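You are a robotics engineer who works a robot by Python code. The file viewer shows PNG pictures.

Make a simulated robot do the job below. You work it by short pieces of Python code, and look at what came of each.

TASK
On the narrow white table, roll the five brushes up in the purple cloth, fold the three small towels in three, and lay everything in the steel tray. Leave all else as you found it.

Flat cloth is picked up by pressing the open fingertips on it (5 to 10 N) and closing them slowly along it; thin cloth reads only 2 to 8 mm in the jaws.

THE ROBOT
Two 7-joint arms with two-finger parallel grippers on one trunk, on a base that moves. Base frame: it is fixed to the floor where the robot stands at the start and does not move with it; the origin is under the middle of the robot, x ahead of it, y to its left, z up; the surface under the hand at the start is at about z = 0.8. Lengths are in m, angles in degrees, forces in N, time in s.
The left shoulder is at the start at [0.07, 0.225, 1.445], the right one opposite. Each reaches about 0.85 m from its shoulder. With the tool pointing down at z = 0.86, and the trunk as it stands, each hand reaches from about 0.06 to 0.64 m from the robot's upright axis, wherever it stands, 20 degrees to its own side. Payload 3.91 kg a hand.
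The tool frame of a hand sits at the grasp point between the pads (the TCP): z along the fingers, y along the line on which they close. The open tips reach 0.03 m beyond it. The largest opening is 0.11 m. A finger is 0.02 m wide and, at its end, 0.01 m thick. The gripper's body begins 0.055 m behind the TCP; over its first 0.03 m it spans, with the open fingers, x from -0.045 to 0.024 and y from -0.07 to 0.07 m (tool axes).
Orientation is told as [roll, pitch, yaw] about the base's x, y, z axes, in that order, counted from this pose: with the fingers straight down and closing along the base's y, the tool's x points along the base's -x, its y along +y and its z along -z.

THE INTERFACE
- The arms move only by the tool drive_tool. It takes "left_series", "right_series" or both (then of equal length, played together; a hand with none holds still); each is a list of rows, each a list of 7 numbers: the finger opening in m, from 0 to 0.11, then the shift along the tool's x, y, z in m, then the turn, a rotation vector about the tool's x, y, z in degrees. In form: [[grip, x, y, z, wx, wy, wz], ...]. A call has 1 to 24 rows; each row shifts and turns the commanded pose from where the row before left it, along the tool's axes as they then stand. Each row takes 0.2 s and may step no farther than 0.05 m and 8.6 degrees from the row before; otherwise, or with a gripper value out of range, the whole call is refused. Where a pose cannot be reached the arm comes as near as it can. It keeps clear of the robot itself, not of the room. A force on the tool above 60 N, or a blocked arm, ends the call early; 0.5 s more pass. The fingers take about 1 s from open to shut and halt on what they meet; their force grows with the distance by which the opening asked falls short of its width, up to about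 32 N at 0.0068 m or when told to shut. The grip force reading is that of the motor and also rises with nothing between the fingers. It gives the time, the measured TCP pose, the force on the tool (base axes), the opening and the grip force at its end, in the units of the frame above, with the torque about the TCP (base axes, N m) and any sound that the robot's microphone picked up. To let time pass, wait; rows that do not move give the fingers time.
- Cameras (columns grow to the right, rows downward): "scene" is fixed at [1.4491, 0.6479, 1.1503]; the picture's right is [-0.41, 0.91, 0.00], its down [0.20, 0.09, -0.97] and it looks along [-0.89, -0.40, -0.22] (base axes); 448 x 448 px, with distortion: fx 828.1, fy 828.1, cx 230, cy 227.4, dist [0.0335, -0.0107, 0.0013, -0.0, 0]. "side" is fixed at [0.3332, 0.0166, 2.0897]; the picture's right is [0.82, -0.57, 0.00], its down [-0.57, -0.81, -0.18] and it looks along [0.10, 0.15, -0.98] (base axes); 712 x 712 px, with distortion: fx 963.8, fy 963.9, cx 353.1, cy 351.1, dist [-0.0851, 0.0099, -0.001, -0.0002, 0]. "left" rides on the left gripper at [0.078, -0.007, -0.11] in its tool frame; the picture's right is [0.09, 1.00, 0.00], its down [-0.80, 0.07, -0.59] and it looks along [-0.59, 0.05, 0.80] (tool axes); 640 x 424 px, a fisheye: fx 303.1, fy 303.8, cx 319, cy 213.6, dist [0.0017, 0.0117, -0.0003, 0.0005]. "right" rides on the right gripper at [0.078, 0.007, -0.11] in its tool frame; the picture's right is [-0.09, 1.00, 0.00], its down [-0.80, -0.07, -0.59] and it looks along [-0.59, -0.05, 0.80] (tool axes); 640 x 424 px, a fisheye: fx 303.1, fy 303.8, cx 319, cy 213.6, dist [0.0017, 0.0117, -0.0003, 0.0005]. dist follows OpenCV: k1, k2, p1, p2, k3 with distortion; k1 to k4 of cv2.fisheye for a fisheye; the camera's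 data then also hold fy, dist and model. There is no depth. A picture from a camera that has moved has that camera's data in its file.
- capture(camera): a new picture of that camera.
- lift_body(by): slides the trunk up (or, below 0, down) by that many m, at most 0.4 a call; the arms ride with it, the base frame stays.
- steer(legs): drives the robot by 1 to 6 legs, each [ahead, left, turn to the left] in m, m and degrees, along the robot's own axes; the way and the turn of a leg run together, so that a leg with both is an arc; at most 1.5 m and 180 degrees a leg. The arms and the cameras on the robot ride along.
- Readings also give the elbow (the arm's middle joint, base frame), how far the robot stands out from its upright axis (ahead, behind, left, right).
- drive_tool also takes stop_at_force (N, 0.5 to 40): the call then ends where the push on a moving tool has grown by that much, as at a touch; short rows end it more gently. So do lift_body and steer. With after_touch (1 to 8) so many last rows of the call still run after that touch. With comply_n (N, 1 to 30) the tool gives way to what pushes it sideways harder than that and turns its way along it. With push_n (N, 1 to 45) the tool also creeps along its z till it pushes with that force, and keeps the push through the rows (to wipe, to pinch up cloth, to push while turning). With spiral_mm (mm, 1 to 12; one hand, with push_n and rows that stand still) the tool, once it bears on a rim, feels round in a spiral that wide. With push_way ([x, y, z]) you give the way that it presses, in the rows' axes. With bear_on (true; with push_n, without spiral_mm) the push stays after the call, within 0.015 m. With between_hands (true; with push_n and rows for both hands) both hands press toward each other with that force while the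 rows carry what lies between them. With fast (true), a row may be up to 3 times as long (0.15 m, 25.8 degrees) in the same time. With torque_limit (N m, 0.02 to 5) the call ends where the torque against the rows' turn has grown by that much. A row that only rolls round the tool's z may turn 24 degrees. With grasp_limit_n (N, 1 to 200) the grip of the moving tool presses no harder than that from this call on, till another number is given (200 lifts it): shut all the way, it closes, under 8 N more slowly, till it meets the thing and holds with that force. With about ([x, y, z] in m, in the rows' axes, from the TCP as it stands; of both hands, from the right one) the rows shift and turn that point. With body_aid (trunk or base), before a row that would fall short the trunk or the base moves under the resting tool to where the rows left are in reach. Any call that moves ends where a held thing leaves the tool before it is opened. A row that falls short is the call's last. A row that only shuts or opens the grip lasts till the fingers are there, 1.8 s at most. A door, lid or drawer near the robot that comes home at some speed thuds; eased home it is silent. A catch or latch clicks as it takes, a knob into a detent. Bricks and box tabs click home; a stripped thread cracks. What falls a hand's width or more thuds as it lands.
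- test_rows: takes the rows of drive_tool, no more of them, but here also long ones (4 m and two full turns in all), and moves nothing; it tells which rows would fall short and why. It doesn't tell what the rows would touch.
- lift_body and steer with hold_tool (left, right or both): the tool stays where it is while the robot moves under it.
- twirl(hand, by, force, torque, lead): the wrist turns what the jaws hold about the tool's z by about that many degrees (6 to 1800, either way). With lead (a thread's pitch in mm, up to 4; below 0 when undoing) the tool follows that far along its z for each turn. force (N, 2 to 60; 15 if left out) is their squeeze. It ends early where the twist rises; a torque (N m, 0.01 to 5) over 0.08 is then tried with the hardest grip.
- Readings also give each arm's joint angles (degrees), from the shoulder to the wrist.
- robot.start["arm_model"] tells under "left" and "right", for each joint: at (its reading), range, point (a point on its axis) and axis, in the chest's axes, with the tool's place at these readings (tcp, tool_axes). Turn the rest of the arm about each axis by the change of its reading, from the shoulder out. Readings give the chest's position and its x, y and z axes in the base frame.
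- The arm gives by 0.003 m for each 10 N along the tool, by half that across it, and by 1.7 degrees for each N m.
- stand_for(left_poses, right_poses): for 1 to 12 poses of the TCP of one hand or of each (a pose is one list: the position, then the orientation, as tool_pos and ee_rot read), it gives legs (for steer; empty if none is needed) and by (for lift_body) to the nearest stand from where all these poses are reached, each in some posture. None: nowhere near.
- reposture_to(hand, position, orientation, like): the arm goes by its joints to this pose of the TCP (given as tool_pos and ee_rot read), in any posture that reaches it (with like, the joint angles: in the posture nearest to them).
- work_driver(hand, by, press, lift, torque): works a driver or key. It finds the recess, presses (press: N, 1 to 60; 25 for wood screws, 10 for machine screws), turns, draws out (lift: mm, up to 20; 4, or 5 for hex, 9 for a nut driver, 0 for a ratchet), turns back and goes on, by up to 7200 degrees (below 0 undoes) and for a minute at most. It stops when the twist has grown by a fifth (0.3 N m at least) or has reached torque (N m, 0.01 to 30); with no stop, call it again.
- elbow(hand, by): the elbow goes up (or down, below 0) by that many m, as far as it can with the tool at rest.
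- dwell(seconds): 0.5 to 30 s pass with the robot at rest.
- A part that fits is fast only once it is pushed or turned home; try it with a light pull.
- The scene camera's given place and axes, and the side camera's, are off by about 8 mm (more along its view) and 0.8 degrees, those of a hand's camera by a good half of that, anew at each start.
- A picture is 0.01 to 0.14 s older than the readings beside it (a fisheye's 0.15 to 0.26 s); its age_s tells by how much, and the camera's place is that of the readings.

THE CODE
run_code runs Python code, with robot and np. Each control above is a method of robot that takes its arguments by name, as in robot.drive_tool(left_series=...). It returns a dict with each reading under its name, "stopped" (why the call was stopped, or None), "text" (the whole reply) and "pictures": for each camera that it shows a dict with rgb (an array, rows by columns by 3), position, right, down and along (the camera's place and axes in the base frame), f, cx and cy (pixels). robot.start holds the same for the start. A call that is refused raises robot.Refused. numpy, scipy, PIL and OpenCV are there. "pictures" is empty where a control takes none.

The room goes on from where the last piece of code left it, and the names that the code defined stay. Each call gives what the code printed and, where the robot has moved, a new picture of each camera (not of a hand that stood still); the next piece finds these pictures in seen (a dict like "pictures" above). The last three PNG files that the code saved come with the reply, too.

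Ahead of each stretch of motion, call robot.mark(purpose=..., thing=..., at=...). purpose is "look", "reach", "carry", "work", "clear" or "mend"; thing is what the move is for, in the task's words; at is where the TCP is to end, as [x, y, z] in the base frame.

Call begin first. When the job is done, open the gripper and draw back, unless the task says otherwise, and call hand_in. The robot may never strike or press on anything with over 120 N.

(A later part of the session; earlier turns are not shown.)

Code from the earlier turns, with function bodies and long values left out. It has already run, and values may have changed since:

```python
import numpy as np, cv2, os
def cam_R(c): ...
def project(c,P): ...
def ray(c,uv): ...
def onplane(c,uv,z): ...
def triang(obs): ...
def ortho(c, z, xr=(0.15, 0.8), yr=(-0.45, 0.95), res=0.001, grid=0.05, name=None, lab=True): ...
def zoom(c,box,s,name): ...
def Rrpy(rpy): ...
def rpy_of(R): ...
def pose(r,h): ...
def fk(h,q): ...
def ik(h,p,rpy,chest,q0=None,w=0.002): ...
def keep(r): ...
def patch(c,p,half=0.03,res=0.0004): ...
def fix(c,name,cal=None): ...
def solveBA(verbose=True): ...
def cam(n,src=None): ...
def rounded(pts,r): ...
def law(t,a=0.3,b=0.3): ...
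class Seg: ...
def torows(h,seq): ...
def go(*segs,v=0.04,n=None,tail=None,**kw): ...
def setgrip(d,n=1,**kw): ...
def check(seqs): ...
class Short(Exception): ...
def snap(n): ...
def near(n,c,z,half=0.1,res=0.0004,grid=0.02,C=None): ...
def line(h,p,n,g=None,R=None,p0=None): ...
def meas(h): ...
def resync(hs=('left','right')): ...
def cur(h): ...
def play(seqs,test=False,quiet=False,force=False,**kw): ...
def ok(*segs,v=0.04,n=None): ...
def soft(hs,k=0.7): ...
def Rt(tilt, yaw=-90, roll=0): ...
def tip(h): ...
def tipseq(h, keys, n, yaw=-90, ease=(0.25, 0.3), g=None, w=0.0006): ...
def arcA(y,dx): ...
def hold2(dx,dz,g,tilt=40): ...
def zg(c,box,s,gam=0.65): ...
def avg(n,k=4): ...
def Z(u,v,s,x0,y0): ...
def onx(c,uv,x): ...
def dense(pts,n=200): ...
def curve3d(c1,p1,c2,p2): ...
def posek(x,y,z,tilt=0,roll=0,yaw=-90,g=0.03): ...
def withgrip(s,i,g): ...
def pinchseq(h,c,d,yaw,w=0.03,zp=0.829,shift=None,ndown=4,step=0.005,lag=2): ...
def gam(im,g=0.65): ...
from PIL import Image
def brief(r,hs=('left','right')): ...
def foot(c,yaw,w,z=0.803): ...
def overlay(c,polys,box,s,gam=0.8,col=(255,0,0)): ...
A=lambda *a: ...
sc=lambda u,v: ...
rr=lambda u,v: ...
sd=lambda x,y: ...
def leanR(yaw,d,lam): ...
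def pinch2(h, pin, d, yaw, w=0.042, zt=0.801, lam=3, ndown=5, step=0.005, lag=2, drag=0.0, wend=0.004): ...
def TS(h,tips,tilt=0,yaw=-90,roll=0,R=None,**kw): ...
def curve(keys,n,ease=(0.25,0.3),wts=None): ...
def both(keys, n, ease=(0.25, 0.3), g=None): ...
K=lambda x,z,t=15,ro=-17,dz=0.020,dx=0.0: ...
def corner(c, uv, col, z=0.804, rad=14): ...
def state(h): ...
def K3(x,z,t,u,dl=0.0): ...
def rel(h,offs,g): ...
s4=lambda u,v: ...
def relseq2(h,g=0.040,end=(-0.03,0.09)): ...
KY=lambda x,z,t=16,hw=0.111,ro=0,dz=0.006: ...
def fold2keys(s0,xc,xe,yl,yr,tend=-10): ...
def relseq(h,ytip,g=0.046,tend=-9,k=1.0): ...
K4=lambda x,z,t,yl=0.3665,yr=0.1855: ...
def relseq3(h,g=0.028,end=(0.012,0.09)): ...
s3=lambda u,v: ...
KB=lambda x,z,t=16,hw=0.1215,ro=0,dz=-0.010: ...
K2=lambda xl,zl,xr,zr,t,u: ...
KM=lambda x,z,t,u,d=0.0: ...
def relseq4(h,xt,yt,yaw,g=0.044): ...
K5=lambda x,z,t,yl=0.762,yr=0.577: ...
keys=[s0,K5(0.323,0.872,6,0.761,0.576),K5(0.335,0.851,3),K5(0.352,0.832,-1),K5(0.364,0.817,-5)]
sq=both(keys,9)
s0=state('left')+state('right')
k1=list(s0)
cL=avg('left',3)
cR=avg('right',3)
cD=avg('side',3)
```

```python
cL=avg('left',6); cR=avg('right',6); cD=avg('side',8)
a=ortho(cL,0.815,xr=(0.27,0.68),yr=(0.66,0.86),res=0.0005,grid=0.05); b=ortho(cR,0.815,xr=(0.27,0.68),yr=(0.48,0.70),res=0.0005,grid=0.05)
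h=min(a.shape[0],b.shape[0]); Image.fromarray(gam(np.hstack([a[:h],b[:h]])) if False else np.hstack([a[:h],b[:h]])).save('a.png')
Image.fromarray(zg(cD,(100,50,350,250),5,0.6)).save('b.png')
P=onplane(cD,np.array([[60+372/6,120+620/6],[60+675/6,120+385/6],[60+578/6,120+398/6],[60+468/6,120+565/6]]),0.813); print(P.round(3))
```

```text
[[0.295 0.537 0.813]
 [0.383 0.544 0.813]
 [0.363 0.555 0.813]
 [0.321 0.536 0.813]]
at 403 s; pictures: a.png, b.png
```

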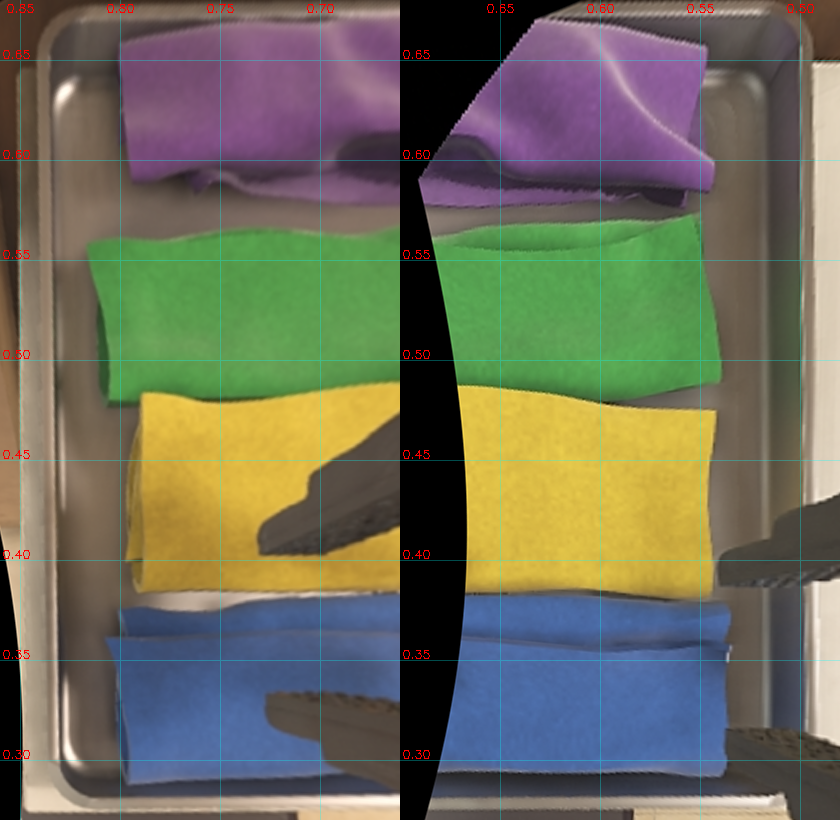

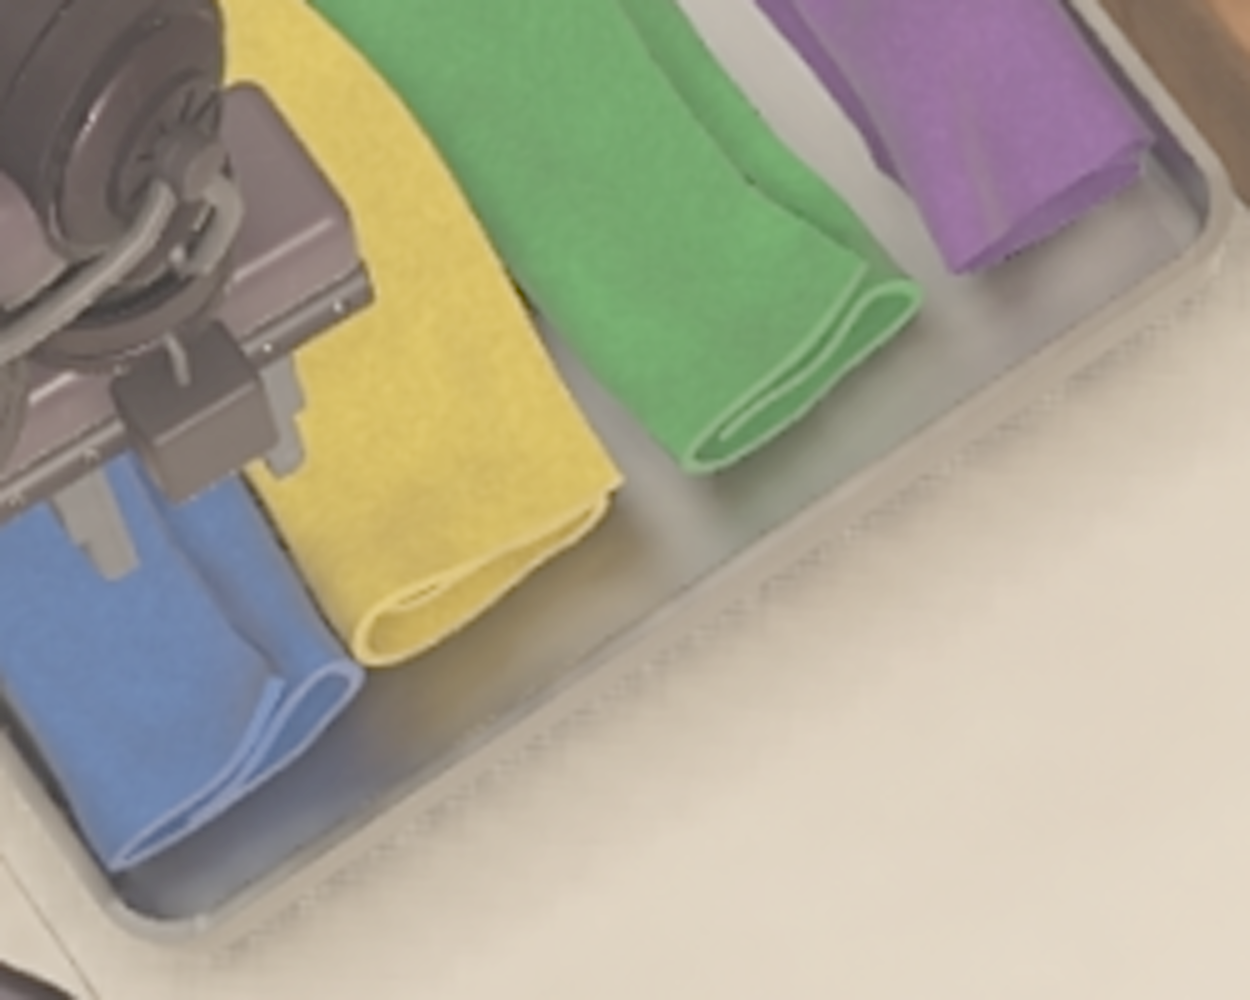

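```python
robot.mark(purpose='clear',thing='steel tray',at=[0.31,0.67,1.02])
sL=Seg('left',[[0.365,0.78,0.99],[0.32,0.87,1.02]],rpy=Rt(10,-90),grip=0.06)
sR=Seg('right',[[0.36,0.555,0.99],[0.31,0.44,1.02]],rpy=Rt(10,-90),grip=0.06)
o=ok(sL,sR); print(o)
if o[0]: r=go(sL,sR)
cD=avg('side',6); cL=avg('left',3); cR=avg('right',3)
Image.fromarray(zg(cD,(0,0,360,250),3,0.7)).save('a.png')
```

```text
(True, 6, 'every row is in reach')
L [0.3195 0.8691 1.0195] [9.7, 0.1, -89.8] F [-1.0, 0.8, -1.8] w 0.0601 gf 0.1 q [-24  -6   6 126 -42 -93 -57]
R [0.3094 0.4393 1.0199] [10.0, -0.1, -89.8] F [0.7, -0.9, 1.4] w 0.0603 gf 0.1 q [-30  -4   5 130 -10 -90  94]
 t 404.9 stopped None base [-0.0176, 0.6677, 0.9] chest z 1.4355
   miss left [-0.5 -0.9 -0.5]
   miss right [-0.6 -0.7 -0.1]
at 405 s; pictures: scene, right, left, side, a.png
```

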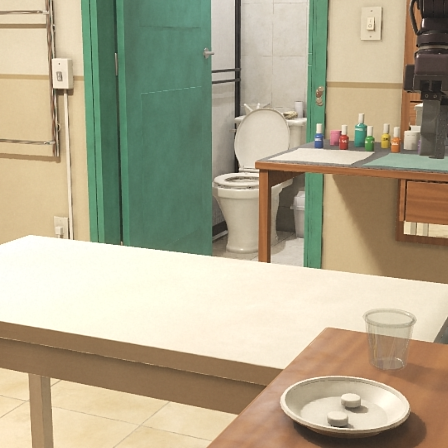

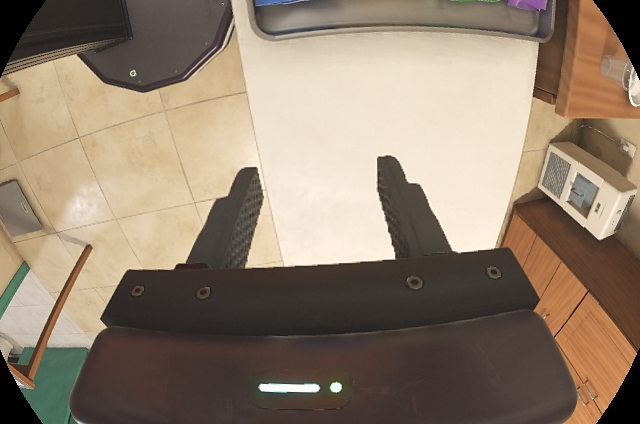

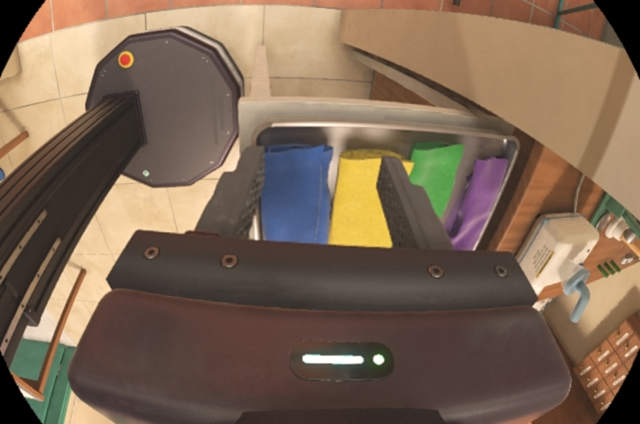

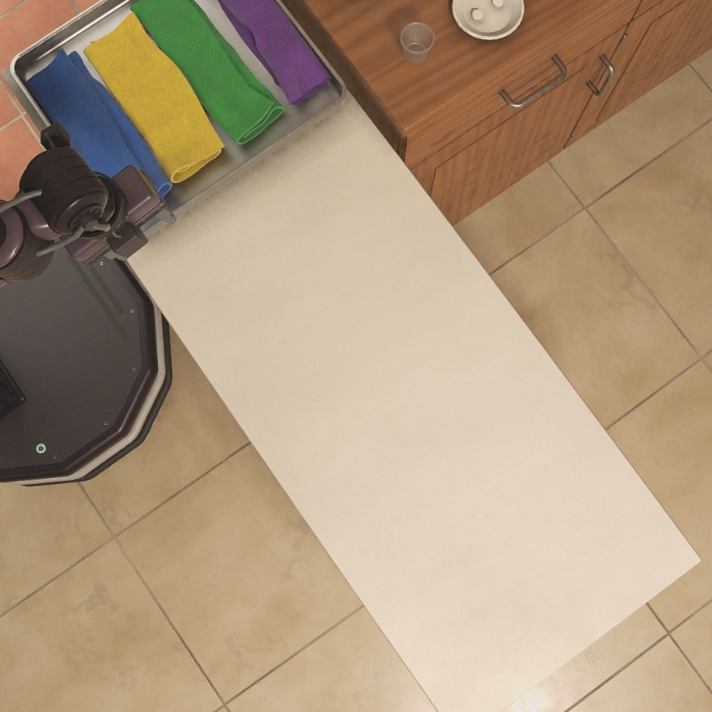

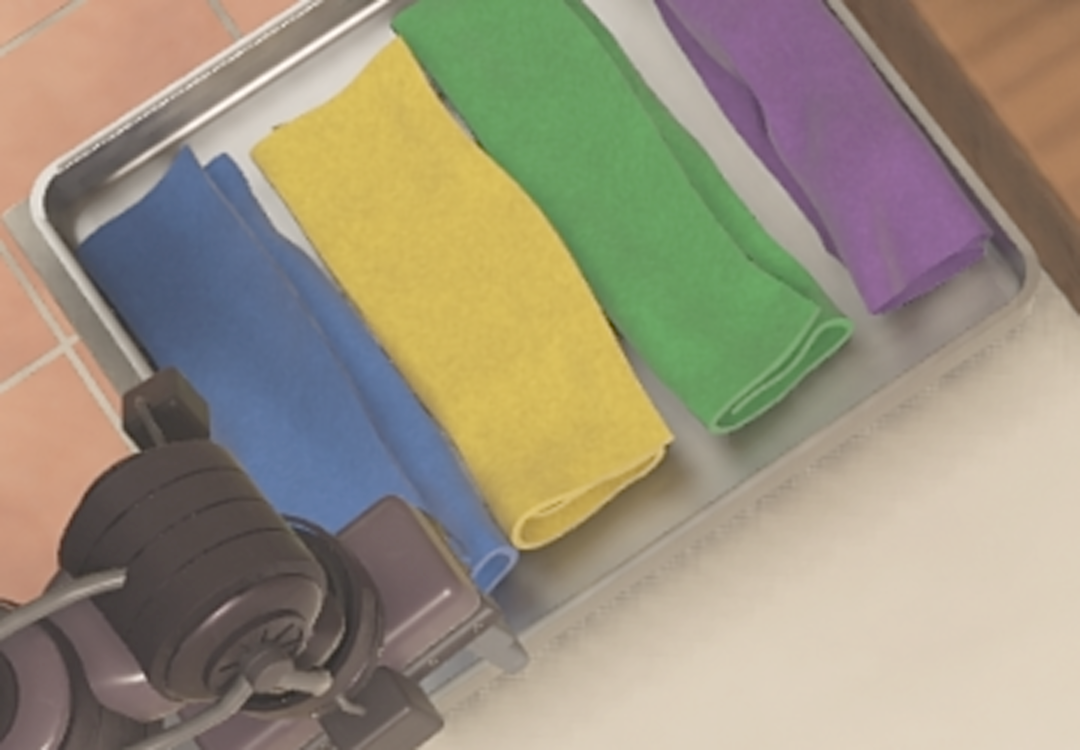

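Request:
hand_in()

```text
Handed in.
```

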